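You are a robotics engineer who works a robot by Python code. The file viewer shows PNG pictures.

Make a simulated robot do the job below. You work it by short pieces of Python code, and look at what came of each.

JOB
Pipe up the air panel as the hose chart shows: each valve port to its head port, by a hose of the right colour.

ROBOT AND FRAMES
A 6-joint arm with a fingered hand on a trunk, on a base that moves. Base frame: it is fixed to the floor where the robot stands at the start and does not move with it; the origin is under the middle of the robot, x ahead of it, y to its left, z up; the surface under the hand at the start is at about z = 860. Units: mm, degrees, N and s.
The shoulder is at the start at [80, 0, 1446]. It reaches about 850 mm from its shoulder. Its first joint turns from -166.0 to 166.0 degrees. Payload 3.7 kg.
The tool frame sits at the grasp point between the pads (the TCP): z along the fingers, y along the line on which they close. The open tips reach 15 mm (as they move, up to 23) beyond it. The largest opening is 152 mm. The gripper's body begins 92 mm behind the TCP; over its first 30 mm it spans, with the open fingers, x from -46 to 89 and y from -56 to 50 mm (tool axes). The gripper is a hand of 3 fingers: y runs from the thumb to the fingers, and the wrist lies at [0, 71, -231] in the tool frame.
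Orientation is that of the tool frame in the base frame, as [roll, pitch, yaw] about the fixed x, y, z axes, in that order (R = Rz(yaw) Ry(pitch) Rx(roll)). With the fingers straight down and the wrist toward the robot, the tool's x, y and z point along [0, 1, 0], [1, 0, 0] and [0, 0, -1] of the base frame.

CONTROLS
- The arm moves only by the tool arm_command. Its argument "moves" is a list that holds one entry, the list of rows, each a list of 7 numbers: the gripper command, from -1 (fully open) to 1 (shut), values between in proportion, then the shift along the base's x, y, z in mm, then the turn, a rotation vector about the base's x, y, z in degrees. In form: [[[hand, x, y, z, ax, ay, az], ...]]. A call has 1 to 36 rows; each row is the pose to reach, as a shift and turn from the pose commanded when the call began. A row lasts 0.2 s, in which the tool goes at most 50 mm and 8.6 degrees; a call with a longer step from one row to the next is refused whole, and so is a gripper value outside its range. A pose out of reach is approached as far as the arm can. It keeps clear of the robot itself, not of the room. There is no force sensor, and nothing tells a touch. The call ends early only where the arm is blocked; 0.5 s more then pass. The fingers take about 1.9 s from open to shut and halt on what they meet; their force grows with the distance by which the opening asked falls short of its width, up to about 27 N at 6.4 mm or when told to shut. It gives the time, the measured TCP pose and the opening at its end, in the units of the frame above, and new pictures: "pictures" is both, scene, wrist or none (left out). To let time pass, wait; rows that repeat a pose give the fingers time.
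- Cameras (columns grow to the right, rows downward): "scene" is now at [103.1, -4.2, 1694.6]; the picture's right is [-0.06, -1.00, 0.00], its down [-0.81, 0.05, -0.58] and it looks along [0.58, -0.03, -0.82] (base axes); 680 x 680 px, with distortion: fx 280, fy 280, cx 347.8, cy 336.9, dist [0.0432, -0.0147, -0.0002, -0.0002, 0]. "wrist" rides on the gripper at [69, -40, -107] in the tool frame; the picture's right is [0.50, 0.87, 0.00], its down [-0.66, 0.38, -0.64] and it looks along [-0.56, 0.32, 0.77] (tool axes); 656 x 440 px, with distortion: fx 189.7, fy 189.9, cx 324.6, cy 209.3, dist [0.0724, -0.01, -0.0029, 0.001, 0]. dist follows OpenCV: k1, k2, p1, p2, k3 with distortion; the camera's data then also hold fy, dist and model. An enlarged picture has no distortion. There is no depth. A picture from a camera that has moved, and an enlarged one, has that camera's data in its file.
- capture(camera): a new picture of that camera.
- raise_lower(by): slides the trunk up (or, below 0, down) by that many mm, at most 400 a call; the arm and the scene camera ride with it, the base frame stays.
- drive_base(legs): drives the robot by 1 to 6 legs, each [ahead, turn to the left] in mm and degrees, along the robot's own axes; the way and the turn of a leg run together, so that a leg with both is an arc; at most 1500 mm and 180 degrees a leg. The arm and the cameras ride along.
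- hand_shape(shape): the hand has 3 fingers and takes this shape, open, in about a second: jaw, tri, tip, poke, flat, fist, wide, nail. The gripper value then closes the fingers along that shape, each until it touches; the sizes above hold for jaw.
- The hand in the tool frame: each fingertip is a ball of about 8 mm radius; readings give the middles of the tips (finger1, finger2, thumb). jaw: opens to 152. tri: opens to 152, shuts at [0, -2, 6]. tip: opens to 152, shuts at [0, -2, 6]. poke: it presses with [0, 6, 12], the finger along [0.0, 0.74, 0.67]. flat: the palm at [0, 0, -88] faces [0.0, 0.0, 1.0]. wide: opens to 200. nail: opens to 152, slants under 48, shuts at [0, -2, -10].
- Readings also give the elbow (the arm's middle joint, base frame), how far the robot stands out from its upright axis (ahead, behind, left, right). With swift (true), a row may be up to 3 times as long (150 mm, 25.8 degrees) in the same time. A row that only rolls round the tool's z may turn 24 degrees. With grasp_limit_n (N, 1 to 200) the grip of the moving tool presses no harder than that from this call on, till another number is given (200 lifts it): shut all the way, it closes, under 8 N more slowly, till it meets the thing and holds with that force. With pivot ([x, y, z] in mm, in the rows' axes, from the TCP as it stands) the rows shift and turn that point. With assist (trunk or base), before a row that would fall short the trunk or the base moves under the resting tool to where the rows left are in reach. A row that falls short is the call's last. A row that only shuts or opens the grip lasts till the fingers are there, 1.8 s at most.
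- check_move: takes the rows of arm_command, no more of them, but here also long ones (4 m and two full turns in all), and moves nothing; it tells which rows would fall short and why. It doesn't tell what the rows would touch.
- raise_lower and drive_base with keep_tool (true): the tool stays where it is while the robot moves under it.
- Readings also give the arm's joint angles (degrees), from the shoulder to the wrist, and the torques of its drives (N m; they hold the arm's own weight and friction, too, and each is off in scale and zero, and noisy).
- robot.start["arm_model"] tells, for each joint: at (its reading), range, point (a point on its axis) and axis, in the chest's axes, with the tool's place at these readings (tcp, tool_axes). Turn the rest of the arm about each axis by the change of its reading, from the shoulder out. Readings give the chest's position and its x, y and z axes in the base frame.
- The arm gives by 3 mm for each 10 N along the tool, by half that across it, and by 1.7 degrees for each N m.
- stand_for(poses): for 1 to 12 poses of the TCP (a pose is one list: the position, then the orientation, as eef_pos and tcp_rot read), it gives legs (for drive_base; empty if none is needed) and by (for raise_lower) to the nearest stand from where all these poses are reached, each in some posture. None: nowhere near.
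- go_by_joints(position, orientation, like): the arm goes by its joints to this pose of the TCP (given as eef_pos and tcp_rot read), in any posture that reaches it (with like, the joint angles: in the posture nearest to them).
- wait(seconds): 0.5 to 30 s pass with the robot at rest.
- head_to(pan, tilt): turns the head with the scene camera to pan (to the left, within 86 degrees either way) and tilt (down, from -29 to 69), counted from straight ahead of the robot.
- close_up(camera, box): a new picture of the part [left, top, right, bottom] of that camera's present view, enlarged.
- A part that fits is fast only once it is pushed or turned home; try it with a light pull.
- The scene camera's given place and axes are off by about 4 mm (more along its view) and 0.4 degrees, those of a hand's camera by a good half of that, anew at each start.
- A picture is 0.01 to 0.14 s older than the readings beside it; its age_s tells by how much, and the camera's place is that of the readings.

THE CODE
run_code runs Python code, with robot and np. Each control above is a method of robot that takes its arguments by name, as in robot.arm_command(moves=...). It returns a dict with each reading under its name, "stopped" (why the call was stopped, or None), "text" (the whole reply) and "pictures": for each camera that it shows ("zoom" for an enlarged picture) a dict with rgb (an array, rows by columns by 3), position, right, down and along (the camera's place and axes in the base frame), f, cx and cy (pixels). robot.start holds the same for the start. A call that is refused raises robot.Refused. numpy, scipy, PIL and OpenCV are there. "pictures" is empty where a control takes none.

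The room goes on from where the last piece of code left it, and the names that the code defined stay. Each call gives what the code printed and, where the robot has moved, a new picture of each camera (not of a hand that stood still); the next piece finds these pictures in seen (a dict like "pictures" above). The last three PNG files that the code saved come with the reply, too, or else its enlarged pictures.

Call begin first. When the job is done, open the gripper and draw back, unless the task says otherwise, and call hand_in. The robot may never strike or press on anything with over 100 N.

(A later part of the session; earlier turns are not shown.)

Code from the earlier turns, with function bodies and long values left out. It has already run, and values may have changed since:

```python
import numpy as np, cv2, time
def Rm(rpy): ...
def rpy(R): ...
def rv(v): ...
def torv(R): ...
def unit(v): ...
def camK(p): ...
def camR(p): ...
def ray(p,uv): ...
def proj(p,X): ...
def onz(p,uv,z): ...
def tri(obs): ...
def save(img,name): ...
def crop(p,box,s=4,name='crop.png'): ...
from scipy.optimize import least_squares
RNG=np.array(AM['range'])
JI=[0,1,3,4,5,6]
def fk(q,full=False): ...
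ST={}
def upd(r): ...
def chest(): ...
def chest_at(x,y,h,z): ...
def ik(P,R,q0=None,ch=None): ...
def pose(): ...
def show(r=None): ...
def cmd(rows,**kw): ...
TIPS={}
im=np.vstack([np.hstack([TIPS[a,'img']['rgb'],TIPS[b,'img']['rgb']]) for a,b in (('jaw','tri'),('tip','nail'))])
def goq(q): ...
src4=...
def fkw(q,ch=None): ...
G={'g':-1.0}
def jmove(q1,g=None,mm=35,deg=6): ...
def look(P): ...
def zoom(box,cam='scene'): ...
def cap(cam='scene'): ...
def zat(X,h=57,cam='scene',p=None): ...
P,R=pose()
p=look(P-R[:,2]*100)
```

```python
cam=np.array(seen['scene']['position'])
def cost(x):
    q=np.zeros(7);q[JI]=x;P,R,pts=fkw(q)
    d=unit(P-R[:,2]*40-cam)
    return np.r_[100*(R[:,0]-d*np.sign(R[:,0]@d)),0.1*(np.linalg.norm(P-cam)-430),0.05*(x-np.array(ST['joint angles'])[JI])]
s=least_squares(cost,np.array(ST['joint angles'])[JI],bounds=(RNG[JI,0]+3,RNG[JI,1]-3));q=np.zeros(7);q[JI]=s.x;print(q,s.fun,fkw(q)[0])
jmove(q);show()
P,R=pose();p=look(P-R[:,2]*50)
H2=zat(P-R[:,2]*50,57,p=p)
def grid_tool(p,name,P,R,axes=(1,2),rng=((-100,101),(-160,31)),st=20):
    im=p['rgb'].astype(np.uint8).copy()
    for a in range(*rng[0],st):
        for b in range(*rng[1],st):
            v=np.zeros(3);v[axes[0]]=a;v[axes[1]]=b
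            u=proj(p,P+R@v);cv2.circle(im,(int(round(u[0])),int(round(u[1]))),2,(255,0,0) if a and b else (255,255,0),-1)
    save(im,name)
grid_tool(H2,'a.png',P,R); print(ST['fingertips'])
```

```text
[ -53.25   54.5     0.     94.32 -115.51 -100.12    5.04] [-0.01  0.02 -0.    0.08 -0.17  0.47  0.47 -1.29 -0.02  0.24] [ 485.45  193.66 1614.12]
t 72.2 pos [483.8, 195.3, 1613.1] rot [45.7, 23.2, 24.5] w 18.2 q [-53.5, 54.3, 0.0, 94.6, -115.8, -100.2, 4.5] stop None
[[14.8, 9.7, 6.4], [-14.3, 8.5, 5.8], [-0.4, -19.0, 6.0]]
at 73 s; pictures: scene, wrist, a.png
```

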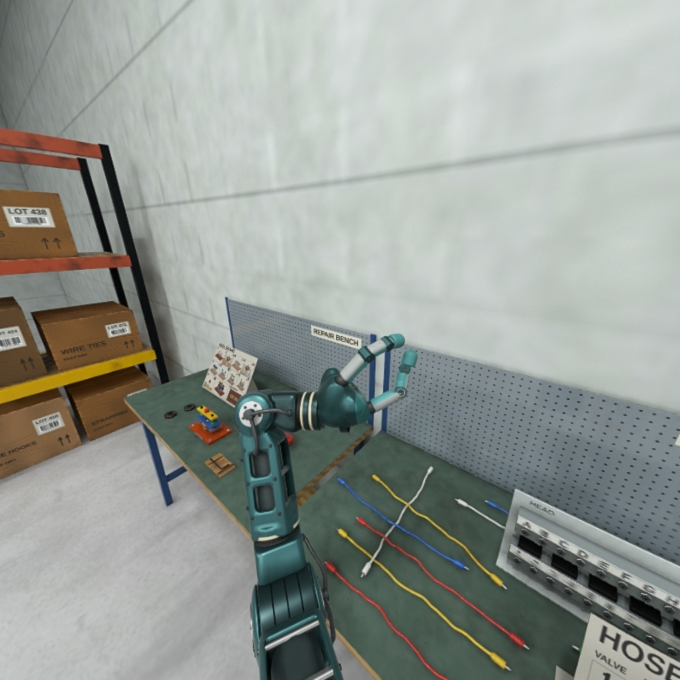

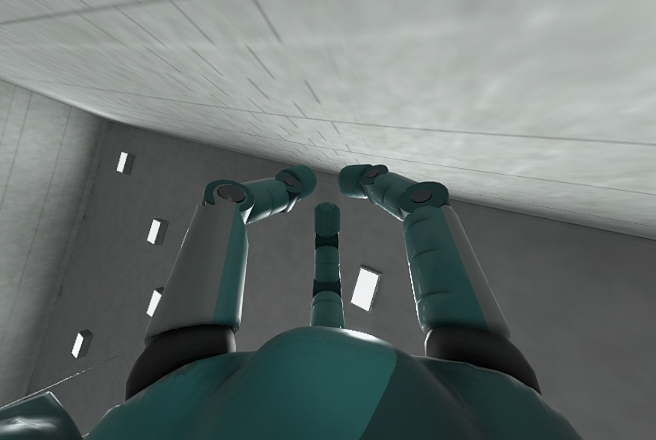

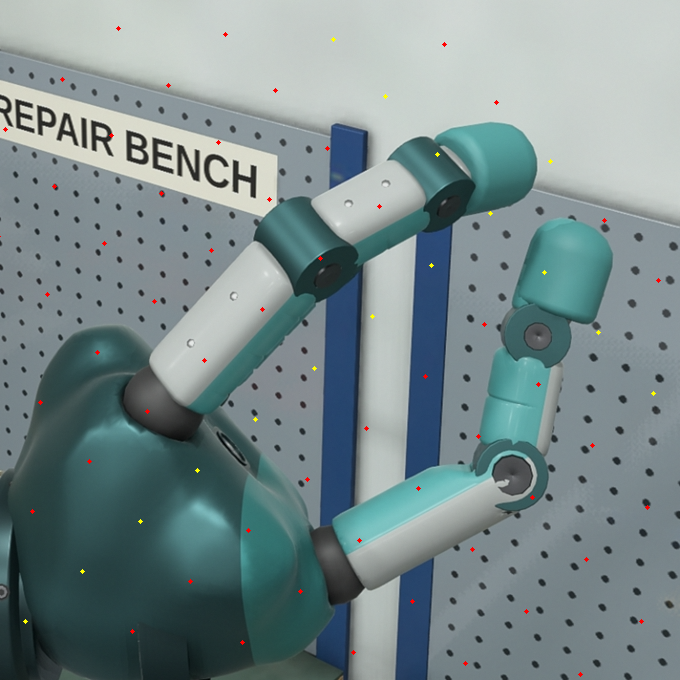

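```python
src5=r'''
CAMP=np.array([69,-40,-107.]);CAMR=np.array([[0.5,0.866,0],[-0.663,0.383,-0.643],[-0.557,0.321,0.766]]).T
AZ={'f1':30,'f2':150,'th':270}
def radial(a): return np.array([np.cos(np.radians(a)),np.sin(np.radians(a)),0])
def hand_spheres(r=19):
    S=[]
    k=(r-19)
    prof=[(r,6,10),((r+28+k*.8)/2,-4,10.5),(28+k*.8,-14,10.5),((77.5+k*1.1)/2,-28,10),(49.5+k*.3,-41.5,10.5),(45+k*.2,-58,10.5),(40+k*.1,-75,11),(35,-91,13),(30,-105,20)]
    for a in AZ.values():
        for rr,z,rad in prof: S.append([*(radial(a)*rr+[0,0,z]),rad])
    S+= [[0,0,-125,44],[0,12,-155,40],[0,26,-177,36],[0,48,-204,40],[0,71,-231,44],[71,-41,-112,21],[52,-30,-125,20]]
    return np.array(S,float)
BEN={'o':np.array([799.,-68.,0]),'a':-6.3}
def tob(X):
    return (np.atleast_2d(X)-BEN['o'])@rv([0,0,BEN['a']])
def frb(X):
    return np.array(X,float)@rv([0,0,BEN['a']]).T+BEN['o']
def sdbox(X,lo,hi):
    lo=np.array(lo,float);hi=np.array(hi,float);d=np.abs(X-(lo+hi)/2)-(hi-lo)/2
    return np.linalg.norm(np.maximum(d,0),axis=1)+np.minimum(d.max(1),0)
OBS={'table':([-392,-3000,820],[300,3000,862]),'peg':([275,-3000,860],[340,3000,1420]),
 'plate':([48,-382,860],[58,44,1110]),'hblock':([8,-365,1012],[50,22,1078]),'vblock':([8,-365,905],[50,22,990]),'foot':([0,-382,860],[110,44,868])}
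CH={'on':True,'lo':-527,'hi':-110,'top':np.array([-179.,1125]),'fr':np.array([-330.,866]),'bk':-140}
def sdchart(X):
    a=CH['fr'];b=CH['top'];p=X[:,[0,2]]
    t=np.clip((p-a)@(b-a)/((b-a)@(b-a)),0,1);d=np.linalg.norm(p-a-t[:,None]*(b-a),axis=1)-2
    dy=np.maximum(np.maximum(CH['lo']-X[:,1],X[:,1]-CH['hi']),0)
    return np.minimum(np.hypot(np.maximum(d,0),dy),sdbox(X,[a[0],CH['lo'],860],[CH['bk'],CH['hi'],870]))
def arm_spheres(q,ch=None):
    P,R,pts=fkw(q,ch);S=[]
    sh,el,w=pts[1],pts[2],pts[4]
    for t in np.linspace(0.2,1,6): S.append([*(sh+(el-sh)*t),62])
    f=pts[3]
    for t in np.linspace(0,1,3): S.append([*(el+(f-el)*t),55])
    for t in np.linspace(0,1,6): S.append([*(f+(w-f)*t),45])
    return np.array(S)
def clear(S,skip=()):
    X=tob(S[:,:3]);out={}
    for k,(lo,hi) in OBS.items():
        if k not in skip: out[k]=(sdbox(X,lo,hi)-S[:,3]).min()
    if CH['on'] and 'chart' not in skip: out['chart']=(sdchart(X)-S[:,3]).min()
    return out
def hand_w(P,R,r=19):
    S=hand_spheres(r);S[:,:3]=S[:,:3]@R.T+P;return S
def clr(q,ch=None,r=19,skip=()):
    P,R,_=fkw(q,ch);o=clear(np.vstack([hand_w(P,R,r),arm_spheres(q,ch)]),skip);k=min(o,key=o.get);return round(o[k],1),k
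def jclear(q1,q0=None,n=20,r=19,ch=None):
    q0=np.array(ST['joint angles'] if q0 is None else q0,float)
    return min(clr(q0+(np.array(q1)-q0)*t,ch,r) for t in np.linspace(0,1,n))
def viewq(C,T,q0=None,uv=(0,-0.45)):
    q0=np.array(ST['joint angles'] if q0 is None else q0,float)
    def cost(x):
        q=np.zeros(7);q[JI]=x;P,R,pts=fkw(q);c=P+R@CAMP;d=R@CAMR@unit([uv[0],uv[1],1])
        return np.r_[c-C,200*(d-unit(np.array(T)-c)),0.05*(x-q0[JI])]
    s=least_squares(cost,np.clip(q0[JI],RNG[JI,0]+4,RNG[JI,1]-4),bounds=(RNG[JI,0]+3,RNG[JI,1]-3));q=np.zeros(7);q[JI]=s.x
    return q,np.linalg.norm(s.fun[:6])
'''
open('lib5.py','w').write(src5); exec(src5)
print(tob(np.array([[608.5,-159,1123],[566.7,-571,1125],[419.7,-557,868],[455,-143,875],[645,-162,868],[854,-31,1108],[801,-452,1109],[477,570,860],[326,-688,860],[1150,530,860],[996,-789,860]])))
for q0 in ([0,60,0,50,0,-90,0],[0,60,0,50,0,-60,120],[0,60,0,50,0,-60,-120]):
    q,e=viewq([690,0,1270],[680,-280,900],q0);print(q,e,jclear(q),fkw(q)[0])
```

```text
[[-179.36 -111.35 1123.  ]
 [-175.7  -525.45 1125.  ]
 [-323.35 -527.67  868.  ]
 [-333.69 -112.3   875.  ]
 [-142.75 -110.33  868.  ]
 [  50.61   42.81 1108.  ]
 [  44.13 -381.46 1109.  ]
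 [-390.07  598.81  860.  ]
 [-402.11 -668.16  860.  ]
 [ 283.26  632.91  860.  ]
 [ 274.93 -695.03  860.  ]]
[   6.74   79.3     0.     15.56    9.07 -112.     53.25] 0.0733075282285858 (np.float64(80.6), 'chart') [ 666.02 -108.92 1196.67]
[ -7.47  35.14   0.    90.06 -15.26 -82.25 128.55] 0.05088691289584107 (np.float64(88.7), 'chart') [ 644.06  -58.81 1159.37]
[ -16.69   48.44    0.     46.8   -68.48  -67.27 -155.65] 0.05615692175862251 (np.float64(110.9), 'chart') [ 676.35  -38.08 1142.83]
at 73 s; pictures: none, as the robot has not moved
```

```python
q,e=viewq([690,0,1270],[680,-280,900],[0,60,0,50,0,-60,120])
jmove(q);show()
p=look([750,-200,950])
W1=cap('wrist')
WZ1=zoom([150,0,500,235],'wrist')
```

```text
t 80.4 pos [645.6, -58.6, 1158.6] rot [159.9, -41.5, -42.6] w 18.2 q [-7.3, 35.2, 0.0, 90.0, -15.0, -82.1, 128.4] stop None
at 82 s; pictures: scene, wrist, 074_zoom.png
```

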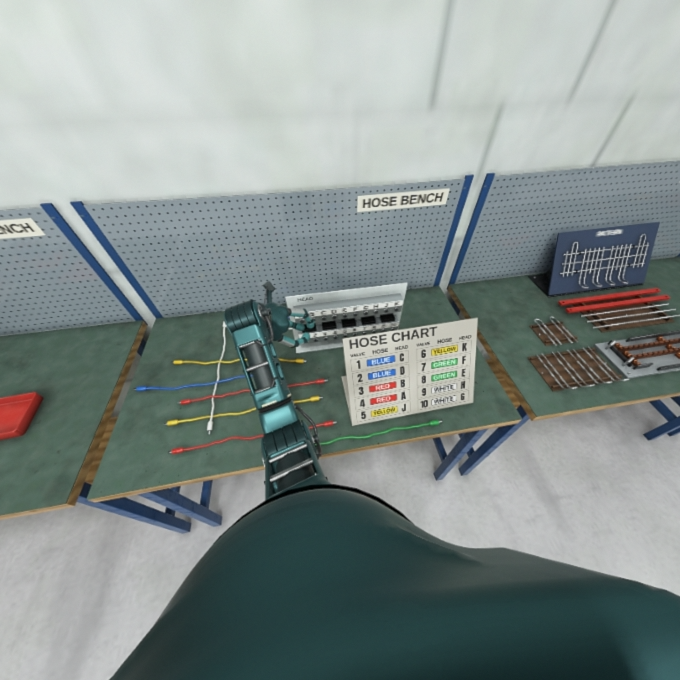

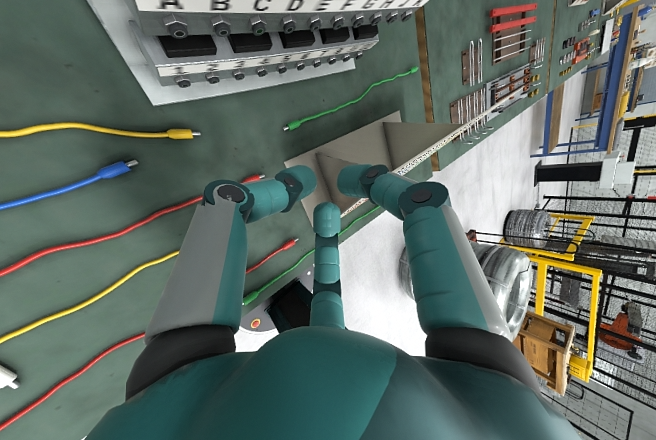

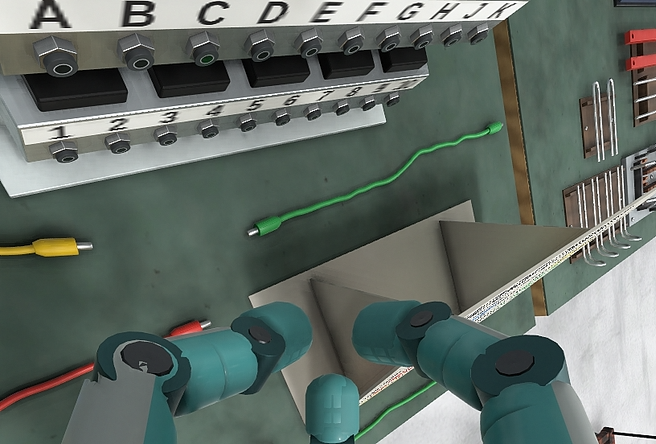

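```python
q,e=viewq([680,40,1060],[775,-60,890],None,uv=(0,-0.55));print(q,e,jclear(q),fkw(q)[0])
if jclear(q)[0]>25:
    jmove(q);show()
    W2=cap('wrist')
    WZ2=zat([751,-38,869],55,'wrist',W2)
    WZ3=zat([799,-88,923],55,'wrist',W2)
    WZ4=zat([799,-88,1031],55,'wrist',W2)
```

```text
[ -0.06  25.62   0.    57.98  25.38 -39.46  78.54] 0.2436442741446025 (np.float64(60.3), 'table') [680.42 -29.13 946.02]
t 84.5 pos [678.6, -28.3, 944.8] rot [164.1, -43.8, -12.0] w 18.2 q [-0.2, 25.4, 0.0, 58.2, 24.9, -39.4, 79.4] stop None
at 85 s; pictures: scene, wrist, 078_zoom.png, 079_zoom.png, 080_zoom.png
```

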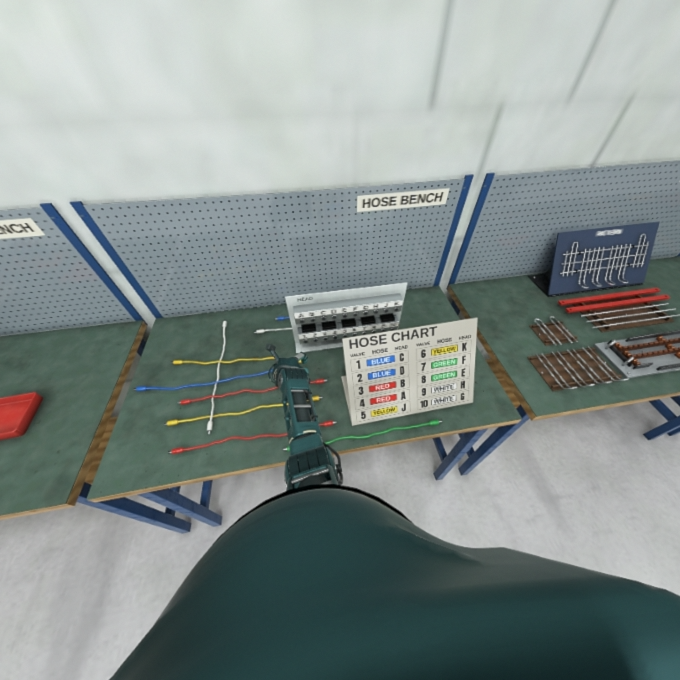

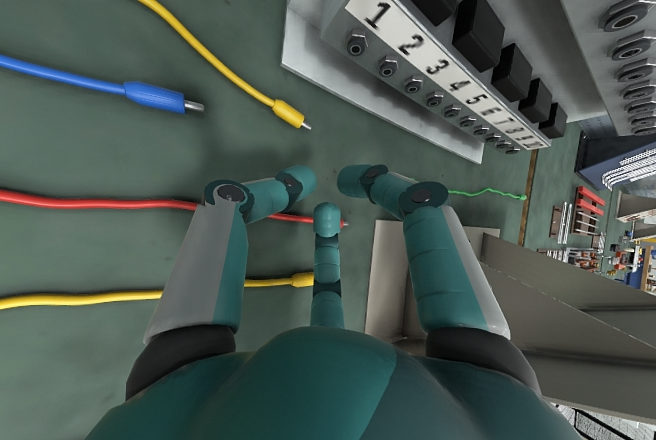

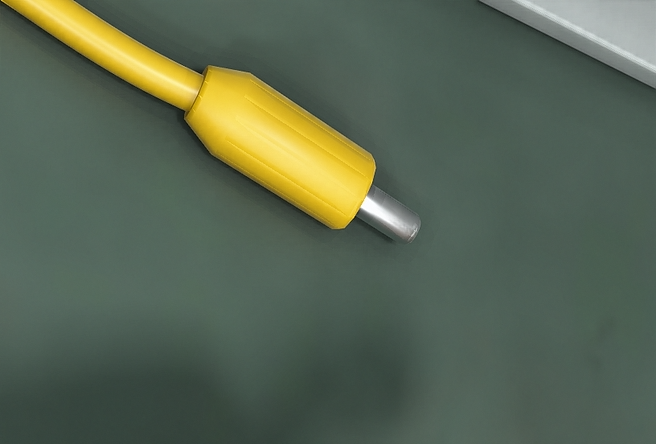

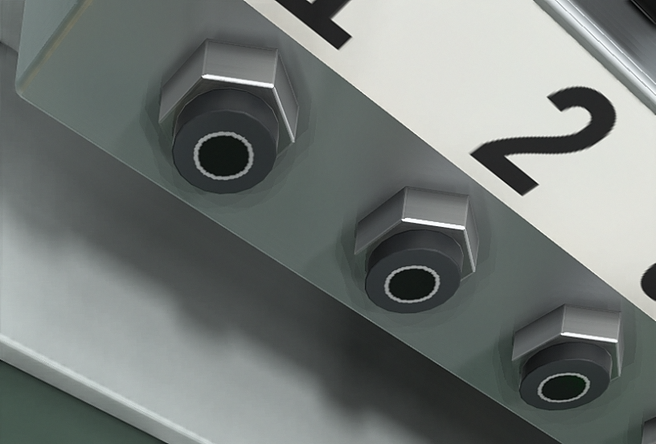

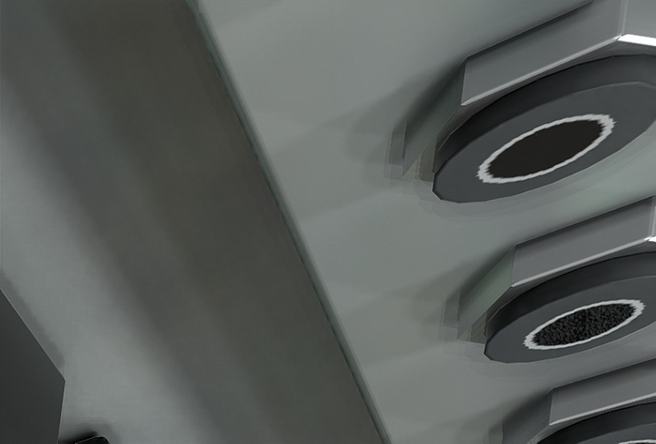

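```python
X,e=tri([(WZ1,(91,246)),(WZ2,(414,231))]);print(X,e)
z=X[2]
tip=onz(WZ2,(414,231),z);rear=onz(WZ2,(196,93),z);a=unit(tip-rear);n=np.cross([0,0,1],a)
for k,uv in dict(rear1=(208,67),rear2=(185,118),sh1=(252,73),sh2=(211,155),fr1=(373,156),fr2=(333,229),ch1=(376,168),ch2=(344,229),st1=(373,186),st2=(357,216),t1=(420,219),t2=(408,243),h1=(180,64),h2=(165,100)).items():
    v=onz(WZ2,uv,z)-tip;print(k,round(v@a,1),round(v@n,1))
p1,e=tri([(WZ1,(66,157)),(WZ3,(224,155))]);print(p1,e)
p2,e=tri([(WZ1,(122,148)),(WZ3,(412,285))]);print(p2,e)
def onplane(p,uv,X0,n):
    o,d=ray(p,uv);return o+d*((X0-o)@n)/(d@n)
U=rv([0,0,-6.3])[:,0]
for k,uv in dict(hole_l=(199,155),hole_r=(249,155),ring_l=(194,155),ring_r=(254,155),col_l=(173,155),col_r=(276,155),col_b=(224,193)).items():
    print(k,np.linalg.norm(onplane(WZ3,uv,p1,U)-onplane(WZ3,(224,155),p1,U)))
```

```text
[752.62 -55.72 867.18] [0.27 0.27]
rear1 -42.0 5.0
rear2 -42.6 -4.7
sh1 -35.4 8.4
sh2 -36.9 -7.9
fr1 -11.6 7.9
fr2 -14.0 -7.8
ch1 -10.4 6.3
ch2 -12.1 -6.8
st1 -9.8 3.1
st2 -10.7 -3.4
t1 0.3 2.6
t2 -0.3 -2.6
h1 -46.1 2.8
h2 -46.3 -3.9
[802.35 -69.74 921.18] [0.6 0.6]
[ 797.92 -109.71  920.12] [0.19 0.19]
hole_l 3.5285211157903484
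hole_r 3.5077723705919155
ring_l 4.236731398378018
ring_r 4.206853090975912
col_l 7.2203918481991
col_r 7.273071914151152
col_b 6.975997922528455
at 85 s; pictures: none, as the robot has not moved
```

```python
OBS['table']=([-392,-3000,820],[300,3000,860]);BEN['o']=np.array([802.,-69.5,0])
RB=rv([0,0,BEN['a']])
def graspR(a,top,theta,phi=0):
    # a: plug axis (toward tip); top finger leads; hand tilted back by theta; rolled phi about a (+ = hand to the right)
    a=unit(a);up=unit(np.array([0,0,1.])-a*a[2]);up=rv(a*phi)@up
    t=np.radians(theta);z=a*np.sin(t)-up*np.cos(t);u=a*np.cos(t)+up*np.sin(t)
    ut=radial(AZ[top]);zt=np.array([0,0,1.])
    return np.array([u,np.cross(z,u),z]).T@np.array([ut,np.cross(zt,ut),zt])
def pinchpt(top,r=19): return -radial(AZ[top])*r/2+[0,0,6]
for top in ('th','f1','f2'):
  for th in (25,35,45):
    out=[]
    for z in (921,1031):
        best=[]
        for phi in range(-90,91,10):
            R=graspR(RB[:,0],top,th,phi);c=[]
            for back in (20,36):
                P=frb([-back,-300,z])-R@pinchpt(top)
                S=hand_w(P,R)[[i for i in range(34) if i>=27 or i%9>=3]]
                c.append(min(clear(S).values()))
            best.append((round(min(c)),phi))
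        out.append(sorted(best)[::-1][:3])
    print(top,th,out)
```

```text
th 25 [[(-11, 80), (-12, 70), (-16, 60)], [(-6, 0), (-7, 10), (-7, -10)]]
th 35 [[(-4, -80), (-4, -90), (-8, 80)], [(2, 0), (1, 10), (1, -10)]]
th 45 [[(-2, -90), (-13, 80), (-13, -80)], [(-14, 0), (-16, 10), (-16, -10)]]
f1 25 [[(-11, 80), (-12, 70), (-12, 0)], [(-6, 0), (-7, 10), (-7, -10)]]
f1 35 [[(-3, 70), (-3, 10), (-3, 0)], [(2, 0), (1, 10), (1, -10)]]
f1 45 [[(8, 70), (8, 60), (8, 50)], [(9, 0), (9, -10), (8, 90)]]
f2 25 [[(-11, 90), (-11, 80), (-12, 70)], [(-6, 0), (-7, 10), (-7, -10)]]
f2 35 [[(-2, 90), (-2, 80), (-3, 70)], [(2, 0), (1, 10), (1, -10)]]
f2 45 [[(8, 90), (8, 80), (8, -50)], [(9, 10), (9, 0), (8, -80)]]
at 85 s; pictures: none, as the robot has not moved
```

```python
src6=r'''
def lin(P1,R1=None,g=None,mm=30,deg=6,**kw):
    g=G['g'] if g is None else g; G['g']=g
    P0,R0=pose();R1=R0 if R1 is None else R1
    return rel(np.array(P1)-P0,torv(R1@R0.T),g,mm,deg,**kw)
def rel(d,w=(0,0,0),g=None,mm=30,deg=6,hold=0,**kw):
    g=G['g'] if g is None else g; G['g']=g
    d=np.array(d,float);w=np.array(w,float)
    n=int(max(1,np.ceil(np.linalg.norm(d)/mm),np.ceil(np.linalg.norm(w)/deg)));i=0
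    while i<n:
        j=min(n,i+34)
        rows=[[g,*(d*(k-i)/n),*(w*(k-i)/n)] for k in range(i+1,j+1)]
        if j==n: rows+=[rows[-1]]*hold
        r=cmd(rows,**kw)
        if r['stopped']:break
        i=j
    return r
def grip(g,n=2,**kw):
    G['g']=g;return cmd([[g,0,0,0,0,0,0]]*n,**kw)
def iks(P,R,ch=None,n=12,r=19,skip=()):
    out=[]
    c,Rc=ch if ch is not None else chest();W=Rc.T@(P+R@np.array([0,71,-231.])-c)
    j1=-np.degrees(np.arctan2(W[1],W[0]-80))
    if np.linalg.norm(W-[80,0,0])>625: return out
    for j5,j6 in ((0,-60),(90,-60),(-90,-60),(150,-60),(-150,-60),(0,30),(90,30),(-90,30),(150,30),(-150,30)):
        for j7 in (-90,90):
            q,e=ik(P,R,[j1,35,0,55,j5,j6,j7],ch)
            if e<0.5 and not any(np.abs(q-o[0]).max()<3 for o in out): out.append((q,clr(q,ch,r,skip)))
    return out
def linchk(P1,R1,q0=None,n=10,ch=None,r=19,skip=()):
    q=np.array(ST['joint angles'] if q0 is None else q0,float);P0,R0,_=fkw(q,ch);w=torv(R1@R0.T);c=[];em=0;dj=0
    for t in np.linspace(0,1,n+1)[1:]:
        qn,e=ik(P0+(P1-P0)*t,rv(w*t)@R0,q,ch);dj=max(dj,np.abs(qn-q).max());q=qn;em=max(em,e);c.append(clr(q,ch,r,skip))
    return q,round(em,1),min(c),round(dj)
'''
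open('lib6.py','w').write(src6); exec(src6)
ctl=np.array([608.5,-159,1123.3]);ctr=np.array([566.7,-571,1125]);cmid=(ctl+ctr)/2
sl=unit(RB@np.array([-151,0,-259.]));nb=unit(np.cross(sl,RB[:,1]));nb*=np.sign(nb[0]);print(sl,nb)
for tilt in (0,15,30):
  z=rv(-RB[:,1]*tilt)@sl
  for top in ('th','f1','f2'):
    for s in (1,-1):
        u=unit(np.cross(RB[:,1],z))*s
        ut=radial(AZ[top]);zt=np.array([0,0,1.]);R=np.array([u,np.cross(z,u),z]).T@np.array([ut,np.cross(zt,ut),zt])
        P=cmid+sl*15
        print(tilt,top,u,[(q.round(),c) for q,c in iks(P,R,skip=('chart',))])
```

```text
[-0.5   0.06 -0.86] [ 0.86 -0.09 -0.5 ]
0 th [-0.86  0.09  0.5 ] []
0 th [ 0.86 -0.09 -0.5 ] []
0 f1 [-0.86  0.09  0.5 ] []
0 f1 [ 0.86 -0.09 -0.5 ] []
0 f2 [-0.86  0.09  0.5 ] []
0 f2 [ 0.86 -0.09 -0.5 ] []
15 th [-0.96  0.11  0.26] []
15 th [ 0.96 -0.11 -0.26] []
15 f1 [-0.96  0.11  0.26] []
15 f1 [ 0.96 -0.11 -0.26] []
15 f2 [-0.96  0.11  0.26] []
15 f2 [ 0.96 -0.11 -0.26] []
30 th [-0.99  0.11  0.  ] []
30 th [ 0.99 -0.11 -0.  ] [(array([ 40.,  54.,   0.,  52.,  22., -72., 146.]), (np.float64(153.9), 'hblock'))]
30 f1 [-0.99  0.11  0.  ] [(array([  32.,   54.,    0.,   51.,  -22.,  -72., -146.]), (np.float64(176.3), 'hblock'))]
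30 f1 [ 0.99 -0.11 -0.  ] []
30 f2 [-0.99  0.11  0.  ] []
30 f2 [ 0.99 -0.11 -0.  ] []
at 85 s; pictures: none, as the robot has not moved
```

```python
def frameR(z,u,top):
    z=unit(z);u=unit(np.array(u)-z*(z@u));ut=radial(AZ[top]);zt=np.array([0,0,1.])
    return np.array([u,np.cross(z,u),z]).T@np.array([ut,np.cross(zt,ut),zt])
Rg=frameR([0,0,-1],RB[:,0],'th');Pg=cmid+sl*15-Rg@np.array([0,-4,6.])
P,R=pose()
print(linchk(P+[-30,0,280],R))
sol=iks(Pg+[0,0,70],Rg);print(sol)
rel([-30,0,280]);show()
print(jclear(sol[0][0],r=46))
if jclear(sol[0][0],r=46)[0]>10:
    jmove(sol[0][0],g=0);show()
    W3=cap('wrist');print(proj(W3,cmid),proj(W3,ctl),proj(W3,ctr))
    zat(cmid,110,'wrist',W3)
```

```text
(array([ -0.37,  33.65,   0.  , 109.18,  15.36, -95.7 , 100.78]), np.float64(0.0), (np.float64(89.1), 'table'), 9)
[(array([ 39.82,  57.83,   0.  ,  60.58,  20.92, -83.87, 150.75]), (np.float64(44.5), 'chart'))]
t 86.9 pos [651.3, -29.1, 1226.7] rot [164.3, -43.9, -12.0] w 18.2 q [-0.1, 34.0, 0.0, 108.9, 15.8, -95.7, 100.5] stop None
(np.float64(35.7), 'chart')
t 90.7 pos [576.7, -361.5, 1185.1] rot [179.9, 0.1, -96.5] w 75.5 q [39.8, 57.7, 0.0, 60.7, 20.9, -83.9, 151.0] stop None
[313.36 153.06] [251.28 265.26] [419.46  10.7 ]
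at 91 s; pictures: scene, wrist, 085_zoom.png
```

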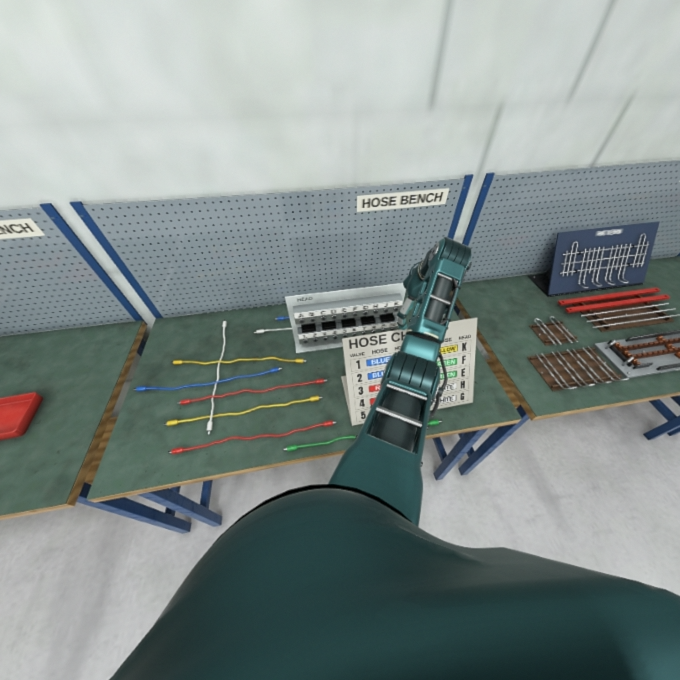

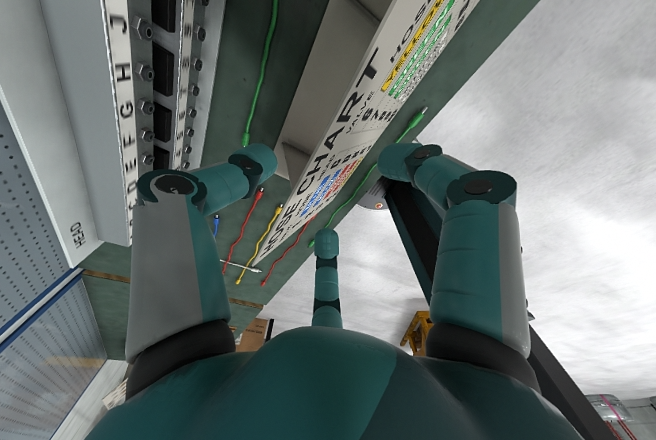

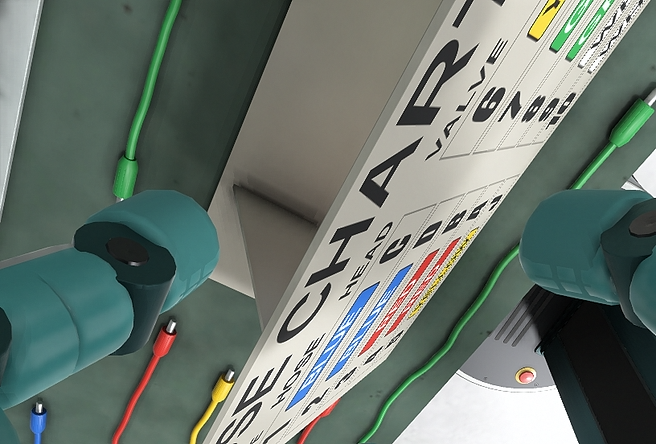

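```python
lin(Pg,Rg,mm=15);show()
A0=zat([455,-143,870],57)
r=grip(1,grasp_limit_n=5);print(r['fingertips'],r['grip_width'],r['joint torques'])
r=rel(RB@[0,-8,0],mm=2);show();print(r['fingertips'],r['joint torques'])
A1=zat([455,-143,870],57)
save(np.hstack([A0['rgb'],A1['rgb']]),'a.png')
```

```text
t 92.0 pos [575.1, -363.6, 1116.2] rot [179.9, 0.1, -96.5] w 75.5 q [40.1, 53.4, 0.0, 54.6, 21.7, -74.3, 146.8] stop None
[[7.8, 4.4, 8.1], [-7.7, 4.5, 6.5], [0.0, -18.0, 7.5]] 5.2 [-1.34, 16.54, -0.91, 4.43, 0.61, 0.74, 0.11]
t 96.4 pos [574.6, -372.5, 1117.5] rot [179.7, -0.1, -96.3] w 5.4 q [40.7, 54.8, 0.0, 51.7, 22.1, -73.3, 145.7] stop None
[[6.7, 3.7, 8.2], [-5.6, 3.0, 4.7], [0.3, -16.9, 7.4]] [-0.04, 17.48, -0.83, 4.99, 0.35, 0.71, -0.03]
at 96 s; pictures: scene, wrist, a.png
```

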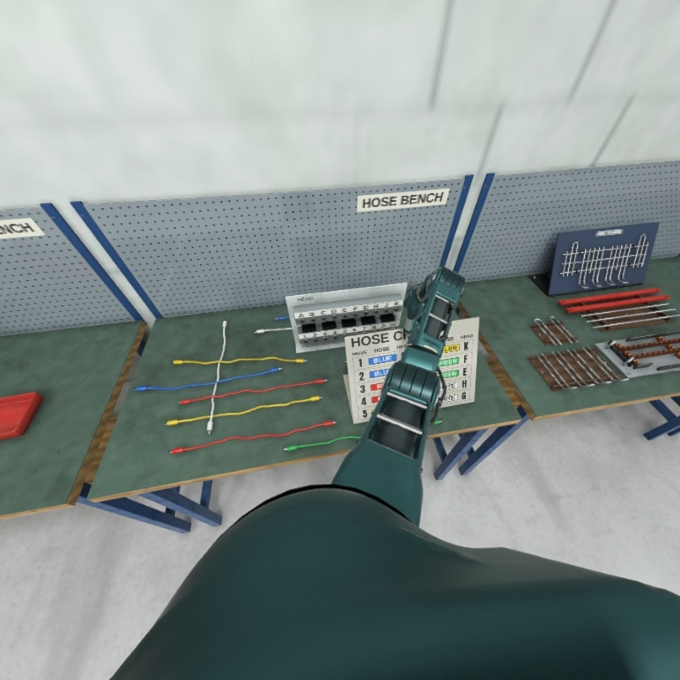

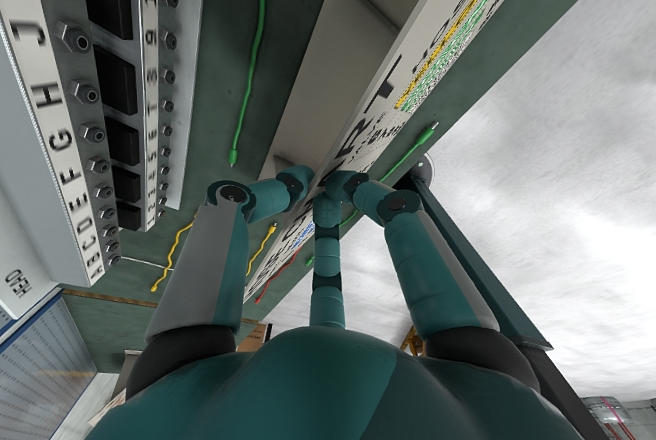

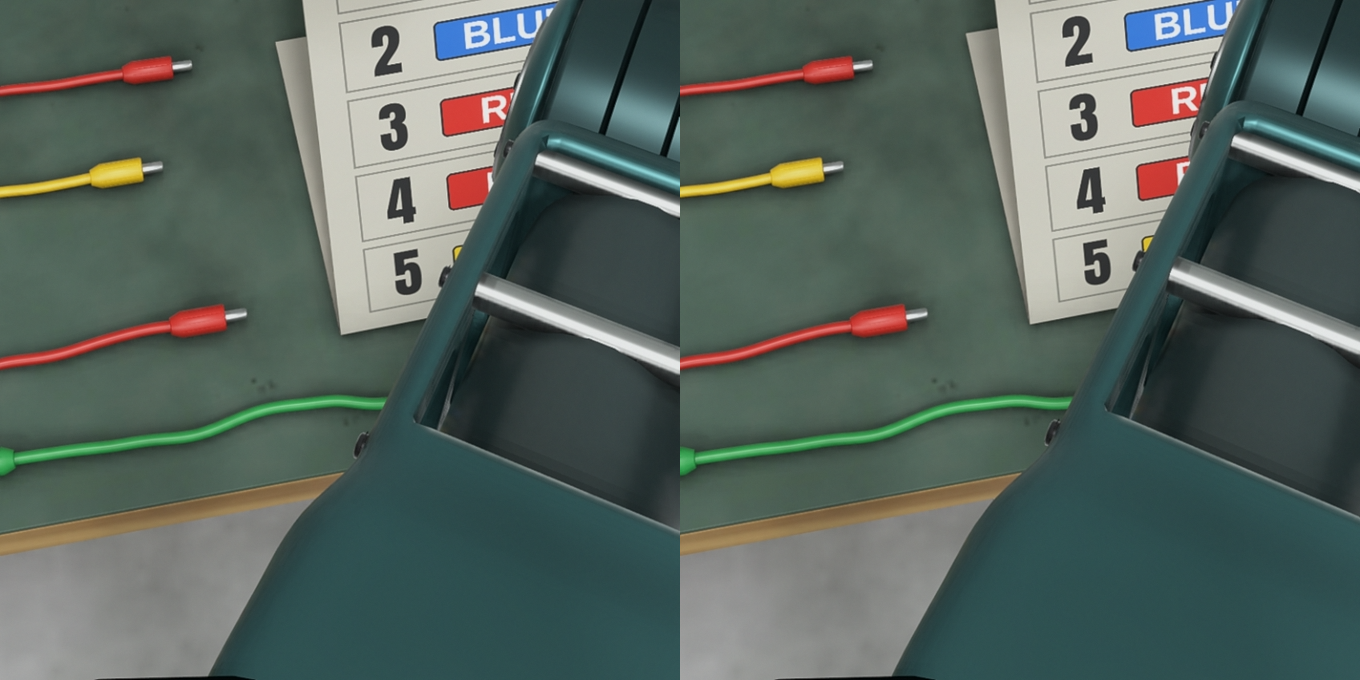

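```python
grip(0.2,grasp_limit_n=200); rel([0,0,80]);show()
CH['top']=np.array([-174.,1125]);CH['fr']=np.array([-325.,866]);CH['bk']=-136;CH['lo']=-535
ch=chest_at(0,0,0,1420)
CH['on']=False
for top in ('th','f1','f2'):
    for yaw in range(-180,180,30):
        R=graspR(rv([0,0,yaw])[:,0],top,45);P=np.array([520,0,868.])-R@pinchpt(top)
        s=iks(P,R,ch,skip=('table',))
        print(top,yaw,[q.round()[JI].astype(int).tolist() for q,c in s])
CH['on']=True
```

```text
t 98.7 pos [573.7, -374.0, 1198.5] rot [180.0, 0.0, -96.5] w 60.8 q [40.8, 59.9, 0.0, 58.5, 21.4, -84.2, 150.1] stop None
th -180 []
th -150 []
th -120 []
th -90 []
th -60 [[-29, 19, 52, -86, -87, -72]]
th -30 [[-22, -1, 80, -93, -52, -79], [-22, -1, 80, 87, 52, 101]]
th 0 []
th 30 [[22, -1, 80, -87, 52, -101], [22, -1, 80, 93, -52, 79]]
th 60 [[29, 19, 52, 86, -87, 72]]
th 90 []
th 120 []
th 150 []
f1 -180 []
f1 -150 []
f1 -120 [[-18, 37, 37, -42, -70, -163]]
f1 -90 [[-20, 18, 70, -32, -64, 164]]
f1 -60 [[-15, 5, 89, -11, -56, 124]]
f1 -30 [[-3, -1, 96, 20, -60, 75]]
f1 0 [[11, 2, 93, 38, -82, 34]]
f1 30 [[19, 13, 78, 38, -103, 2]]
f1 60 [[19, 29, 53, 26, -112, -30]]
f1 90 []
f1 120 []
f1 150 []
f2 -180 []
f2 -150 []
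f2 -120 []
f2 -90 []
f2 -60 [[-19, 29, 53, -26, -112, 30]]
f2 -30 [[-19, 13, 78, -38, -103, -2]]
f2 0 [[-11, 2, 93, -38, -82, -34]]
f2 30 [[3, -1, 96, -20, -60, -75]]
f2 60 [[15, 5, 89, 11, -56, -125]]
f2 90 [[20, 18, 70, 32, -64, -164]]
f2 120 [[18, 37, 37, 42, -70, 163]]
f2 150 []
at 99 s; pictures: scene, wrist
```

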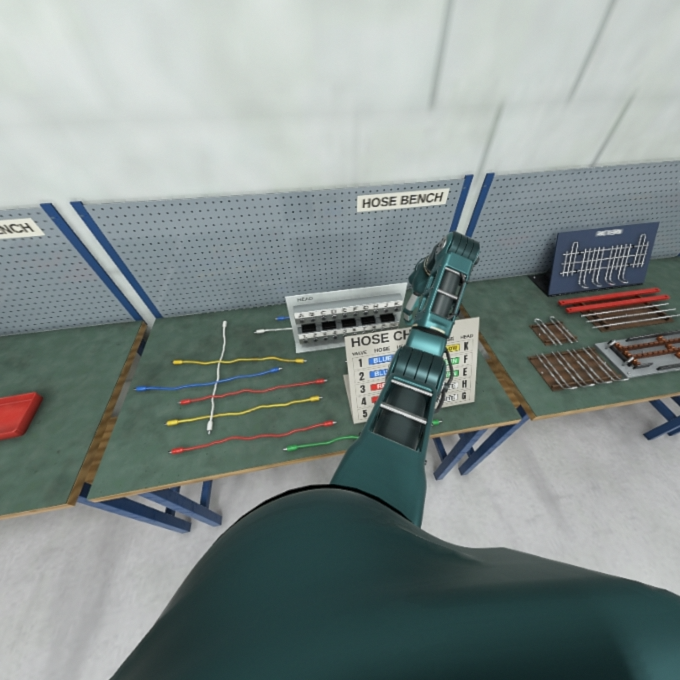

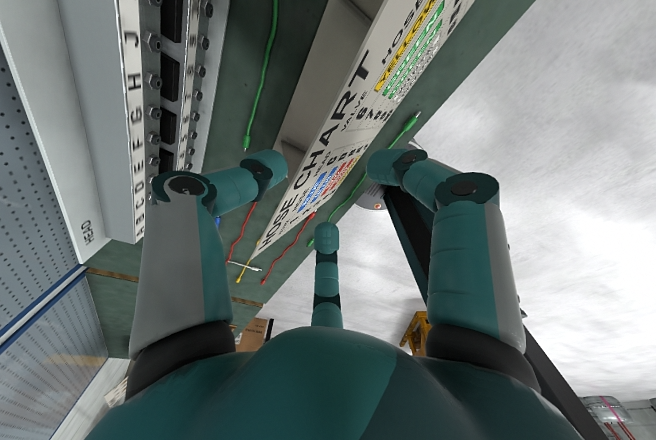

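```python
q,e=viewq([200,620,1050],[150,0,600],[-70,40,0,50,0,-100,0],uv=(0,-0.3));print(q,e,clr(q))
qa=np.array(ST['joint angles']);qa[0]=-30;qa[1]+=5
print(jclear(qa),jclear(q,qa))
if e<30:
    jmove(qa,g=-1);jmove(q);show()
    W4=cap('wrist')
    im=W4['rgb'].astype(np.uint8).copy();im=cv2.resize(im,None,fx=2,fy=2)
    for x in range(-300,701,100):
        for z in range(0,1401,100):
            if (np.array([x,0,z])-W4['position'])@W4['along']>150:
                u=proj(W4,[x,0,z])*2;cv2.circle(im,(int(u[0]),int(u[1])),3,(255,0,0) if x else (255,255,0),-1)
    save(im,'a.png')
```

```text
[-79.95  60.19   0.    13.61  13.86 -71.2  135.26] 24.339646555027507 (np.float64(293.6), 'table')
(np.float64(54.7), 'chart') (np.float64(231.4), 'table')
t 108.5 pos [175.2, 486.5, 994.6] rot [151.0, 7.7, 31.5] w 151.6 q [-80.0, 57.8, 0.0, 18.7, 13.6, -73.7, 135.8] stop None
at 108 s; pictures: scene, wrist, a.png
```

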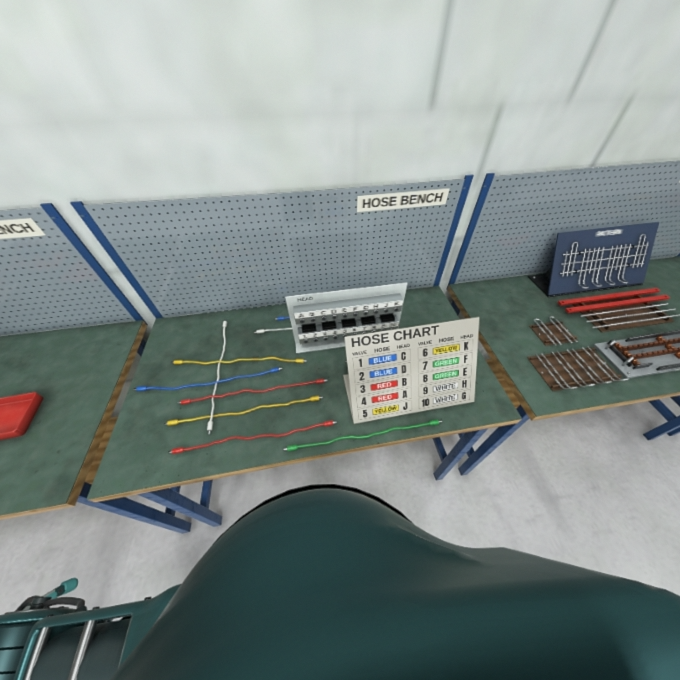

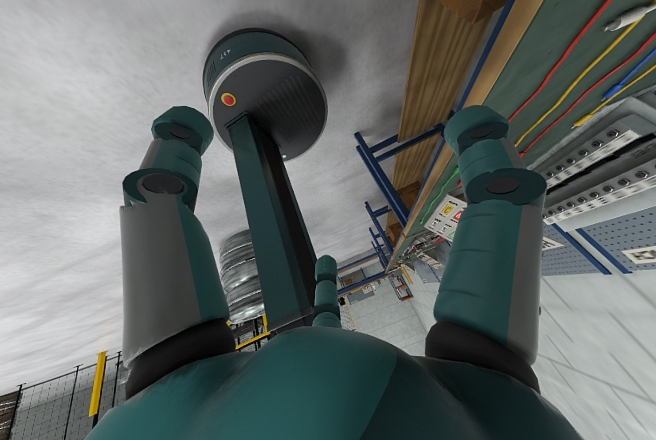

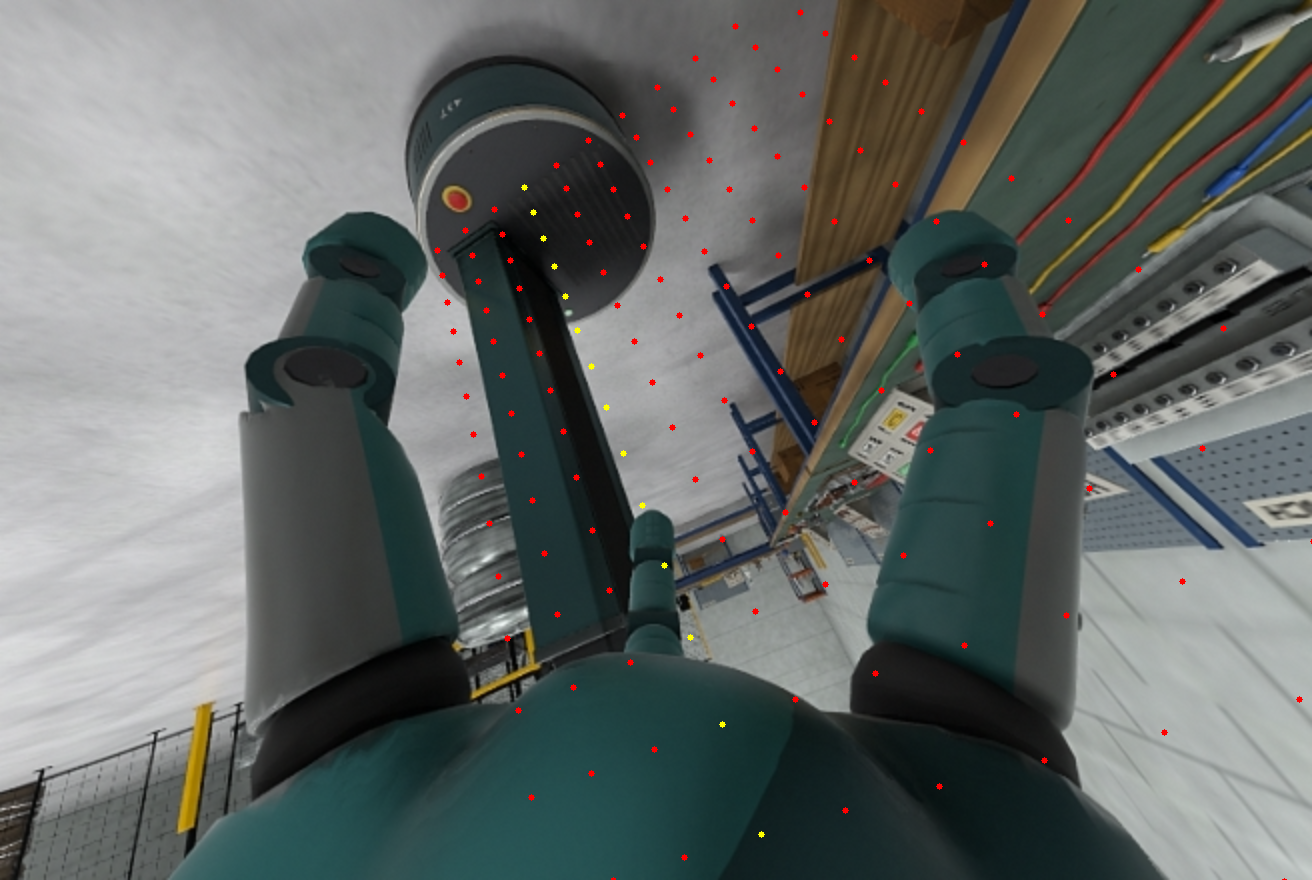

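```python
src7=r'''
def basepose():
    x,y,h=ST['robot x, y, heading'];b=tob([x,y,0])[0];return b[0],b[1],h-BEN['a']
PG={'o':np.array([802.,-69.5,921.]),'R':rv([0,0,-6.3]),'p':38.0,'h':109.}
NAMES=[str(i) for i in range(1,11)]+list('ABCDEFGHJK')
def port(n,pg=None):
    pg=pg or PG;i=NAMES.index(str(n));return pg['o']+pg['R']@np.array([0,-pg['p']*(i%10),pg['h']*(i//10)])
def rectify(p,X0,e1,e2,h,res):
    g=np.arange(-h,h+1e-6,res);a,b=np.meshgrid(g,g)
    uv=proj(p,X0+a.reshape(-1,1)*e1+b.reshape(-1,1)*e2).reshape(len(g),len(g),2).astype(np.float32)
    H,W=p['rgb'].shape[:2];ok=(uv[...,0]>=0)&(uv[...,0]<W-1)&(uv[...,1]>=0)&(uv[...,1]<H-1)
    return cv2.remap(p['rgb'].astype(np.float32),uv[...,0],uv[...,1],cv2.INTER_LINEAR),ok
def _tmpl(res,blur):
    g=np.arange(-5.6,5.6+1e-6,res);a,b=np.meshgrid(g,g);r=np.hypot(a,b)
    t=np.where(r<3.5,25,np.where(r<4.25,180,65)).astype(np.float32)
    return cv2.GaussianBlur(t,(0,0),blur/res)
def findport(p,n,srch=7,res=0.2):
    X=port(n);d=X-p['position']
    if d@p['along']<20: return None
    e1=-PG['R'][:,1];e2=-PG['R'][:,2]
    im,ok=rectify(p,X,e1,e2,srch+5.6,res)
    c=ok.shape[0]//2;k=int(6/res)
    if not ok[c-k:c+k,c-k:c+k].all(): return None
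    px=(d@p['along'])/p['f']
    m=cv2.matchTemplate(im.mean(2),_tmpl(res,max(0.15,0.8*px)),cv2.TM_CCOEFF_NORMED)
    _,s,_,(j,i)=cv2.minMaxLoc(m)
    if not(0<i<m.shape[0]-1 and 0<j<m.shape[1]-1): return None
    dj=0.5*(m[i,j-1]-m[i,j+1])/(m[i,j-1]-2*m[i,j]+m[i,j+1]);di=0.5*(m[i-1,j]-m[i+1,j])/(m[i-1,j]-2*m[i,j]+m[i+1,j])
    o=(np.array([j+dj,i+di])-(m.shape[0]-1)/2)*res
    return proj(p,X+o[0]*e1+o[1]*e2),s,o
def ports_in(p,thr=0.65,**kw):
    out={}
    for n in NAMES:
        f=findport(p,n,**kw)
        if f is not None and f[1]>thr: out[n]=f
    return out
'''
open('lib7.py','w').write(src7); exec(src7)
for nm in ('Z1','Z4','WZ1','WZ3'):
    print(nm,{k:(round(v[1],2),v[2].round(1).tolist()) for k,v in ports_in(eval(nm),0.5,srch=10).items()})
QH=np.array([-20,30,0,110,20,-85,90.])
print(fkw(QH)[0],jclear(QH))
jmove(QH,g=0.55);show()
r=upd(robot.drive_base(legs=[[0,-6.4],[150,0]]));print(basepose(),r['stopped'])
```

```text
Z1 {'1': (0.9, [-1.899999976158142, 2.5]), '2': (0.93, [-2.0999999046325684, 2.9000000953674316]), '3': (0.93, [-2.200000047683716, 3.299999952316284]), '4': (0.93, [-2.4000000953674316, 3.700000047683716]), 'A': (0.94, [-1.899999976158142, 2.0]), 'B': (0.93, [-2.0999999046325684, 2.4000000953674316]), 'C': (0.95, [-2.200000047683716, 2.700000047683716]), 'D': (0.91, [-2.299999952316284, 3.0999999046325684]), 'E': (0.9, [-2.4000000953674316, 3.5]), 'F': (0.93, [-2.4000000953674316, 3.799999952316284]), 'G': (0.92, [-2.299999952316284, 4.199999809265137]), 'H': (0.93, [-2.299999952316284, 4.599999904632568]), 'J': (0.93, [-2.0999999046325684, 5.0]), 'K': (0.93, [-2.0, 5.300000190734863])}
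Z4 {'1': (0.95, [-0.6000000238418579, 0.20000000298023224]), '2': (0.94, [-0.8999999761581421, 0.4000000059604645]), '3': (0.94, [-1.100000023841858, 0.699999988079071]), '4': (0.95, [-1.2999999523162842, 0.800000011920929]), 'A': (0.95, [-0.699999988079071, 0.0]), 'B': (0.95, [-1.0, 0.20000000298023224]), 'C': (0.95, [-1.2000000476837158, 0.30000001192092896]), 'D': (0.92, [-1.2999999523162842, 0.5])}
WZ1 {'1': (0.62, [0.4000000059604645, 0.8999999761581421]), '2': (0.59, [1.2999999523162842, 2.0]), '3': (0.59, [2.5, 3.299999952316284]), 'A': (0.91, [0.4000000059604645, -0.5]), 'B': (0.92, [1.5, 0.20000000298023224]), 'C': (0.92, [2.799999952316284, 0.8999999761581421]), 'D': (0.92, [4.400000095367432, 1.600000023841858]), 'E': (0.92, [6.400000095367432, 2.4000000953674316]), 'F': (0.9, [8.600000381469727, 3.200000047683716])}
WZ3 {'1': (0.91, [0.699999988079071, 0.10000000149011612]), '2': (0.91, [2.0999999046325684, 0.6000000238418579]), '3': (0.88, [3.9000000953674316, 1.100000023841858])}
[ 640.77  190.72 1236.17] (np.float64(178.8), 'table')
t 113.5 pos [640.5, 192.3, 1237.0] rot [162.6, -54.3, 16.7] w 32.9 q [-20.3, 30.3, 0.0, 110.0, 19.7, -85.5, 90.6] stop None
(np.float64(-654.5071230956394), np.float64(-17.7289542012363), -0.20000000000000018) None
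at 116 s; pictures: scene, wrist
```

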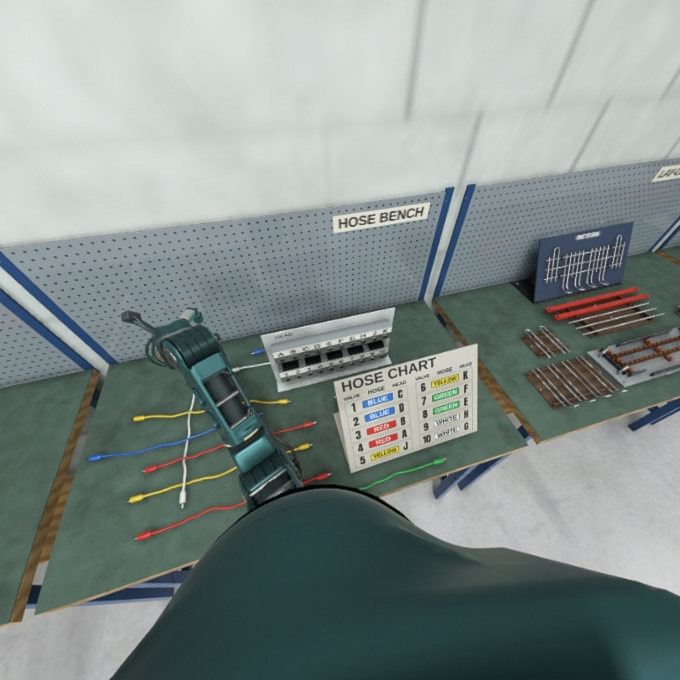

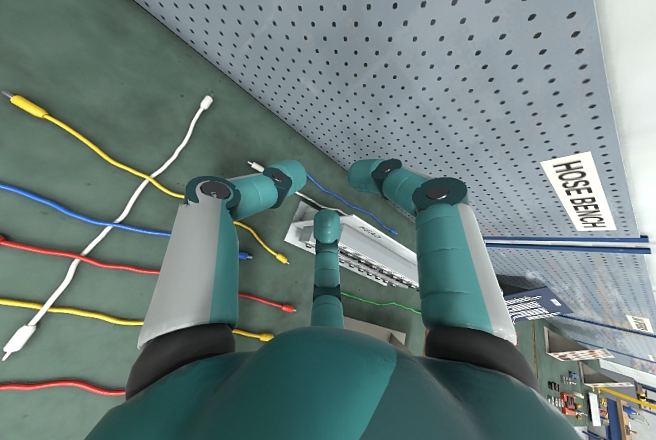

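```python
upd(robot.raise_lower(by=-50))
T=frb([0,-57,976])
views=[]
for C,q0 in [([-170,60,1120],[-10,20,0,100,20,-70,90]),([-200,-20,1060],[-10,20,0,100,20,-70,60]),([-140,120,1020],[-10,20,0,100,20,-70,120]),
             ([-120,-40,1150],[-10,20,0,100,0,-70,30]),([-190,40,1100],[-10,20,0,100,0,-70,-20]),([-230,100,1050],[-10,20,0,100,-40,-70,-60]),
             ([-170,60,1150],[-10,20,0,100,-40,-50,160]),([-120,30,1060],[-10,20,0,100,30,-50,100])]:
    q,e=viewq(frb(C),T,q0,uv=(0,-0.45));print(q.round(),round(e,1),clr(q,r=25),jclear(q,views[-1] if views else None,r=25))
    if e<15 and clr(q,r=25)[0]>25: views.append(q)
```

```text
[ -1.  -8.   0. 120.  25. -58.  66.] 0.1 (np.float64(72.4), 'chart') (np.float64(46.3), 'hblock')
[ 24.   4.   0. 106.  38. -91.  -0.] 0.1 (np.float64(-34.7), 'chart') (np.float64(-34.7), 'chart')
[-22.  -1.   0. 100. -26. -55.  83.] 0.1 (np.float64(85.8), 'hblock') (np.float64(72.4), 'chart')
[  24.   23.    0.   95.   51. -112.   43.] 0.1 (np.float64(-28.4), 'chart') (np.float64(-28.4), 'chart')
[   5.   10.    0.  120.   12. -112.   23.] 0.1 (np.float64(19.5), 'chart') (np.float64(19.5), 'chart')
[ -42.   36.    0.   20. -107. -112.  -46.] 8.4 (np.float64(89.5), 'table') (np.float64(4.1), 'table')
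[-22.  -8.   0. 111. -41. -25. 161.] 0.1 (np.float64(97.7), 'chart') (np.float64(27.7), 'table')
[  4.  -1.   0.  98.  33. -44.  49.] 0.2 (np.float64(47.0), 'chart') (np.float64(47.0), 'chart')
at 117 s; pictures: scene, wrist
```

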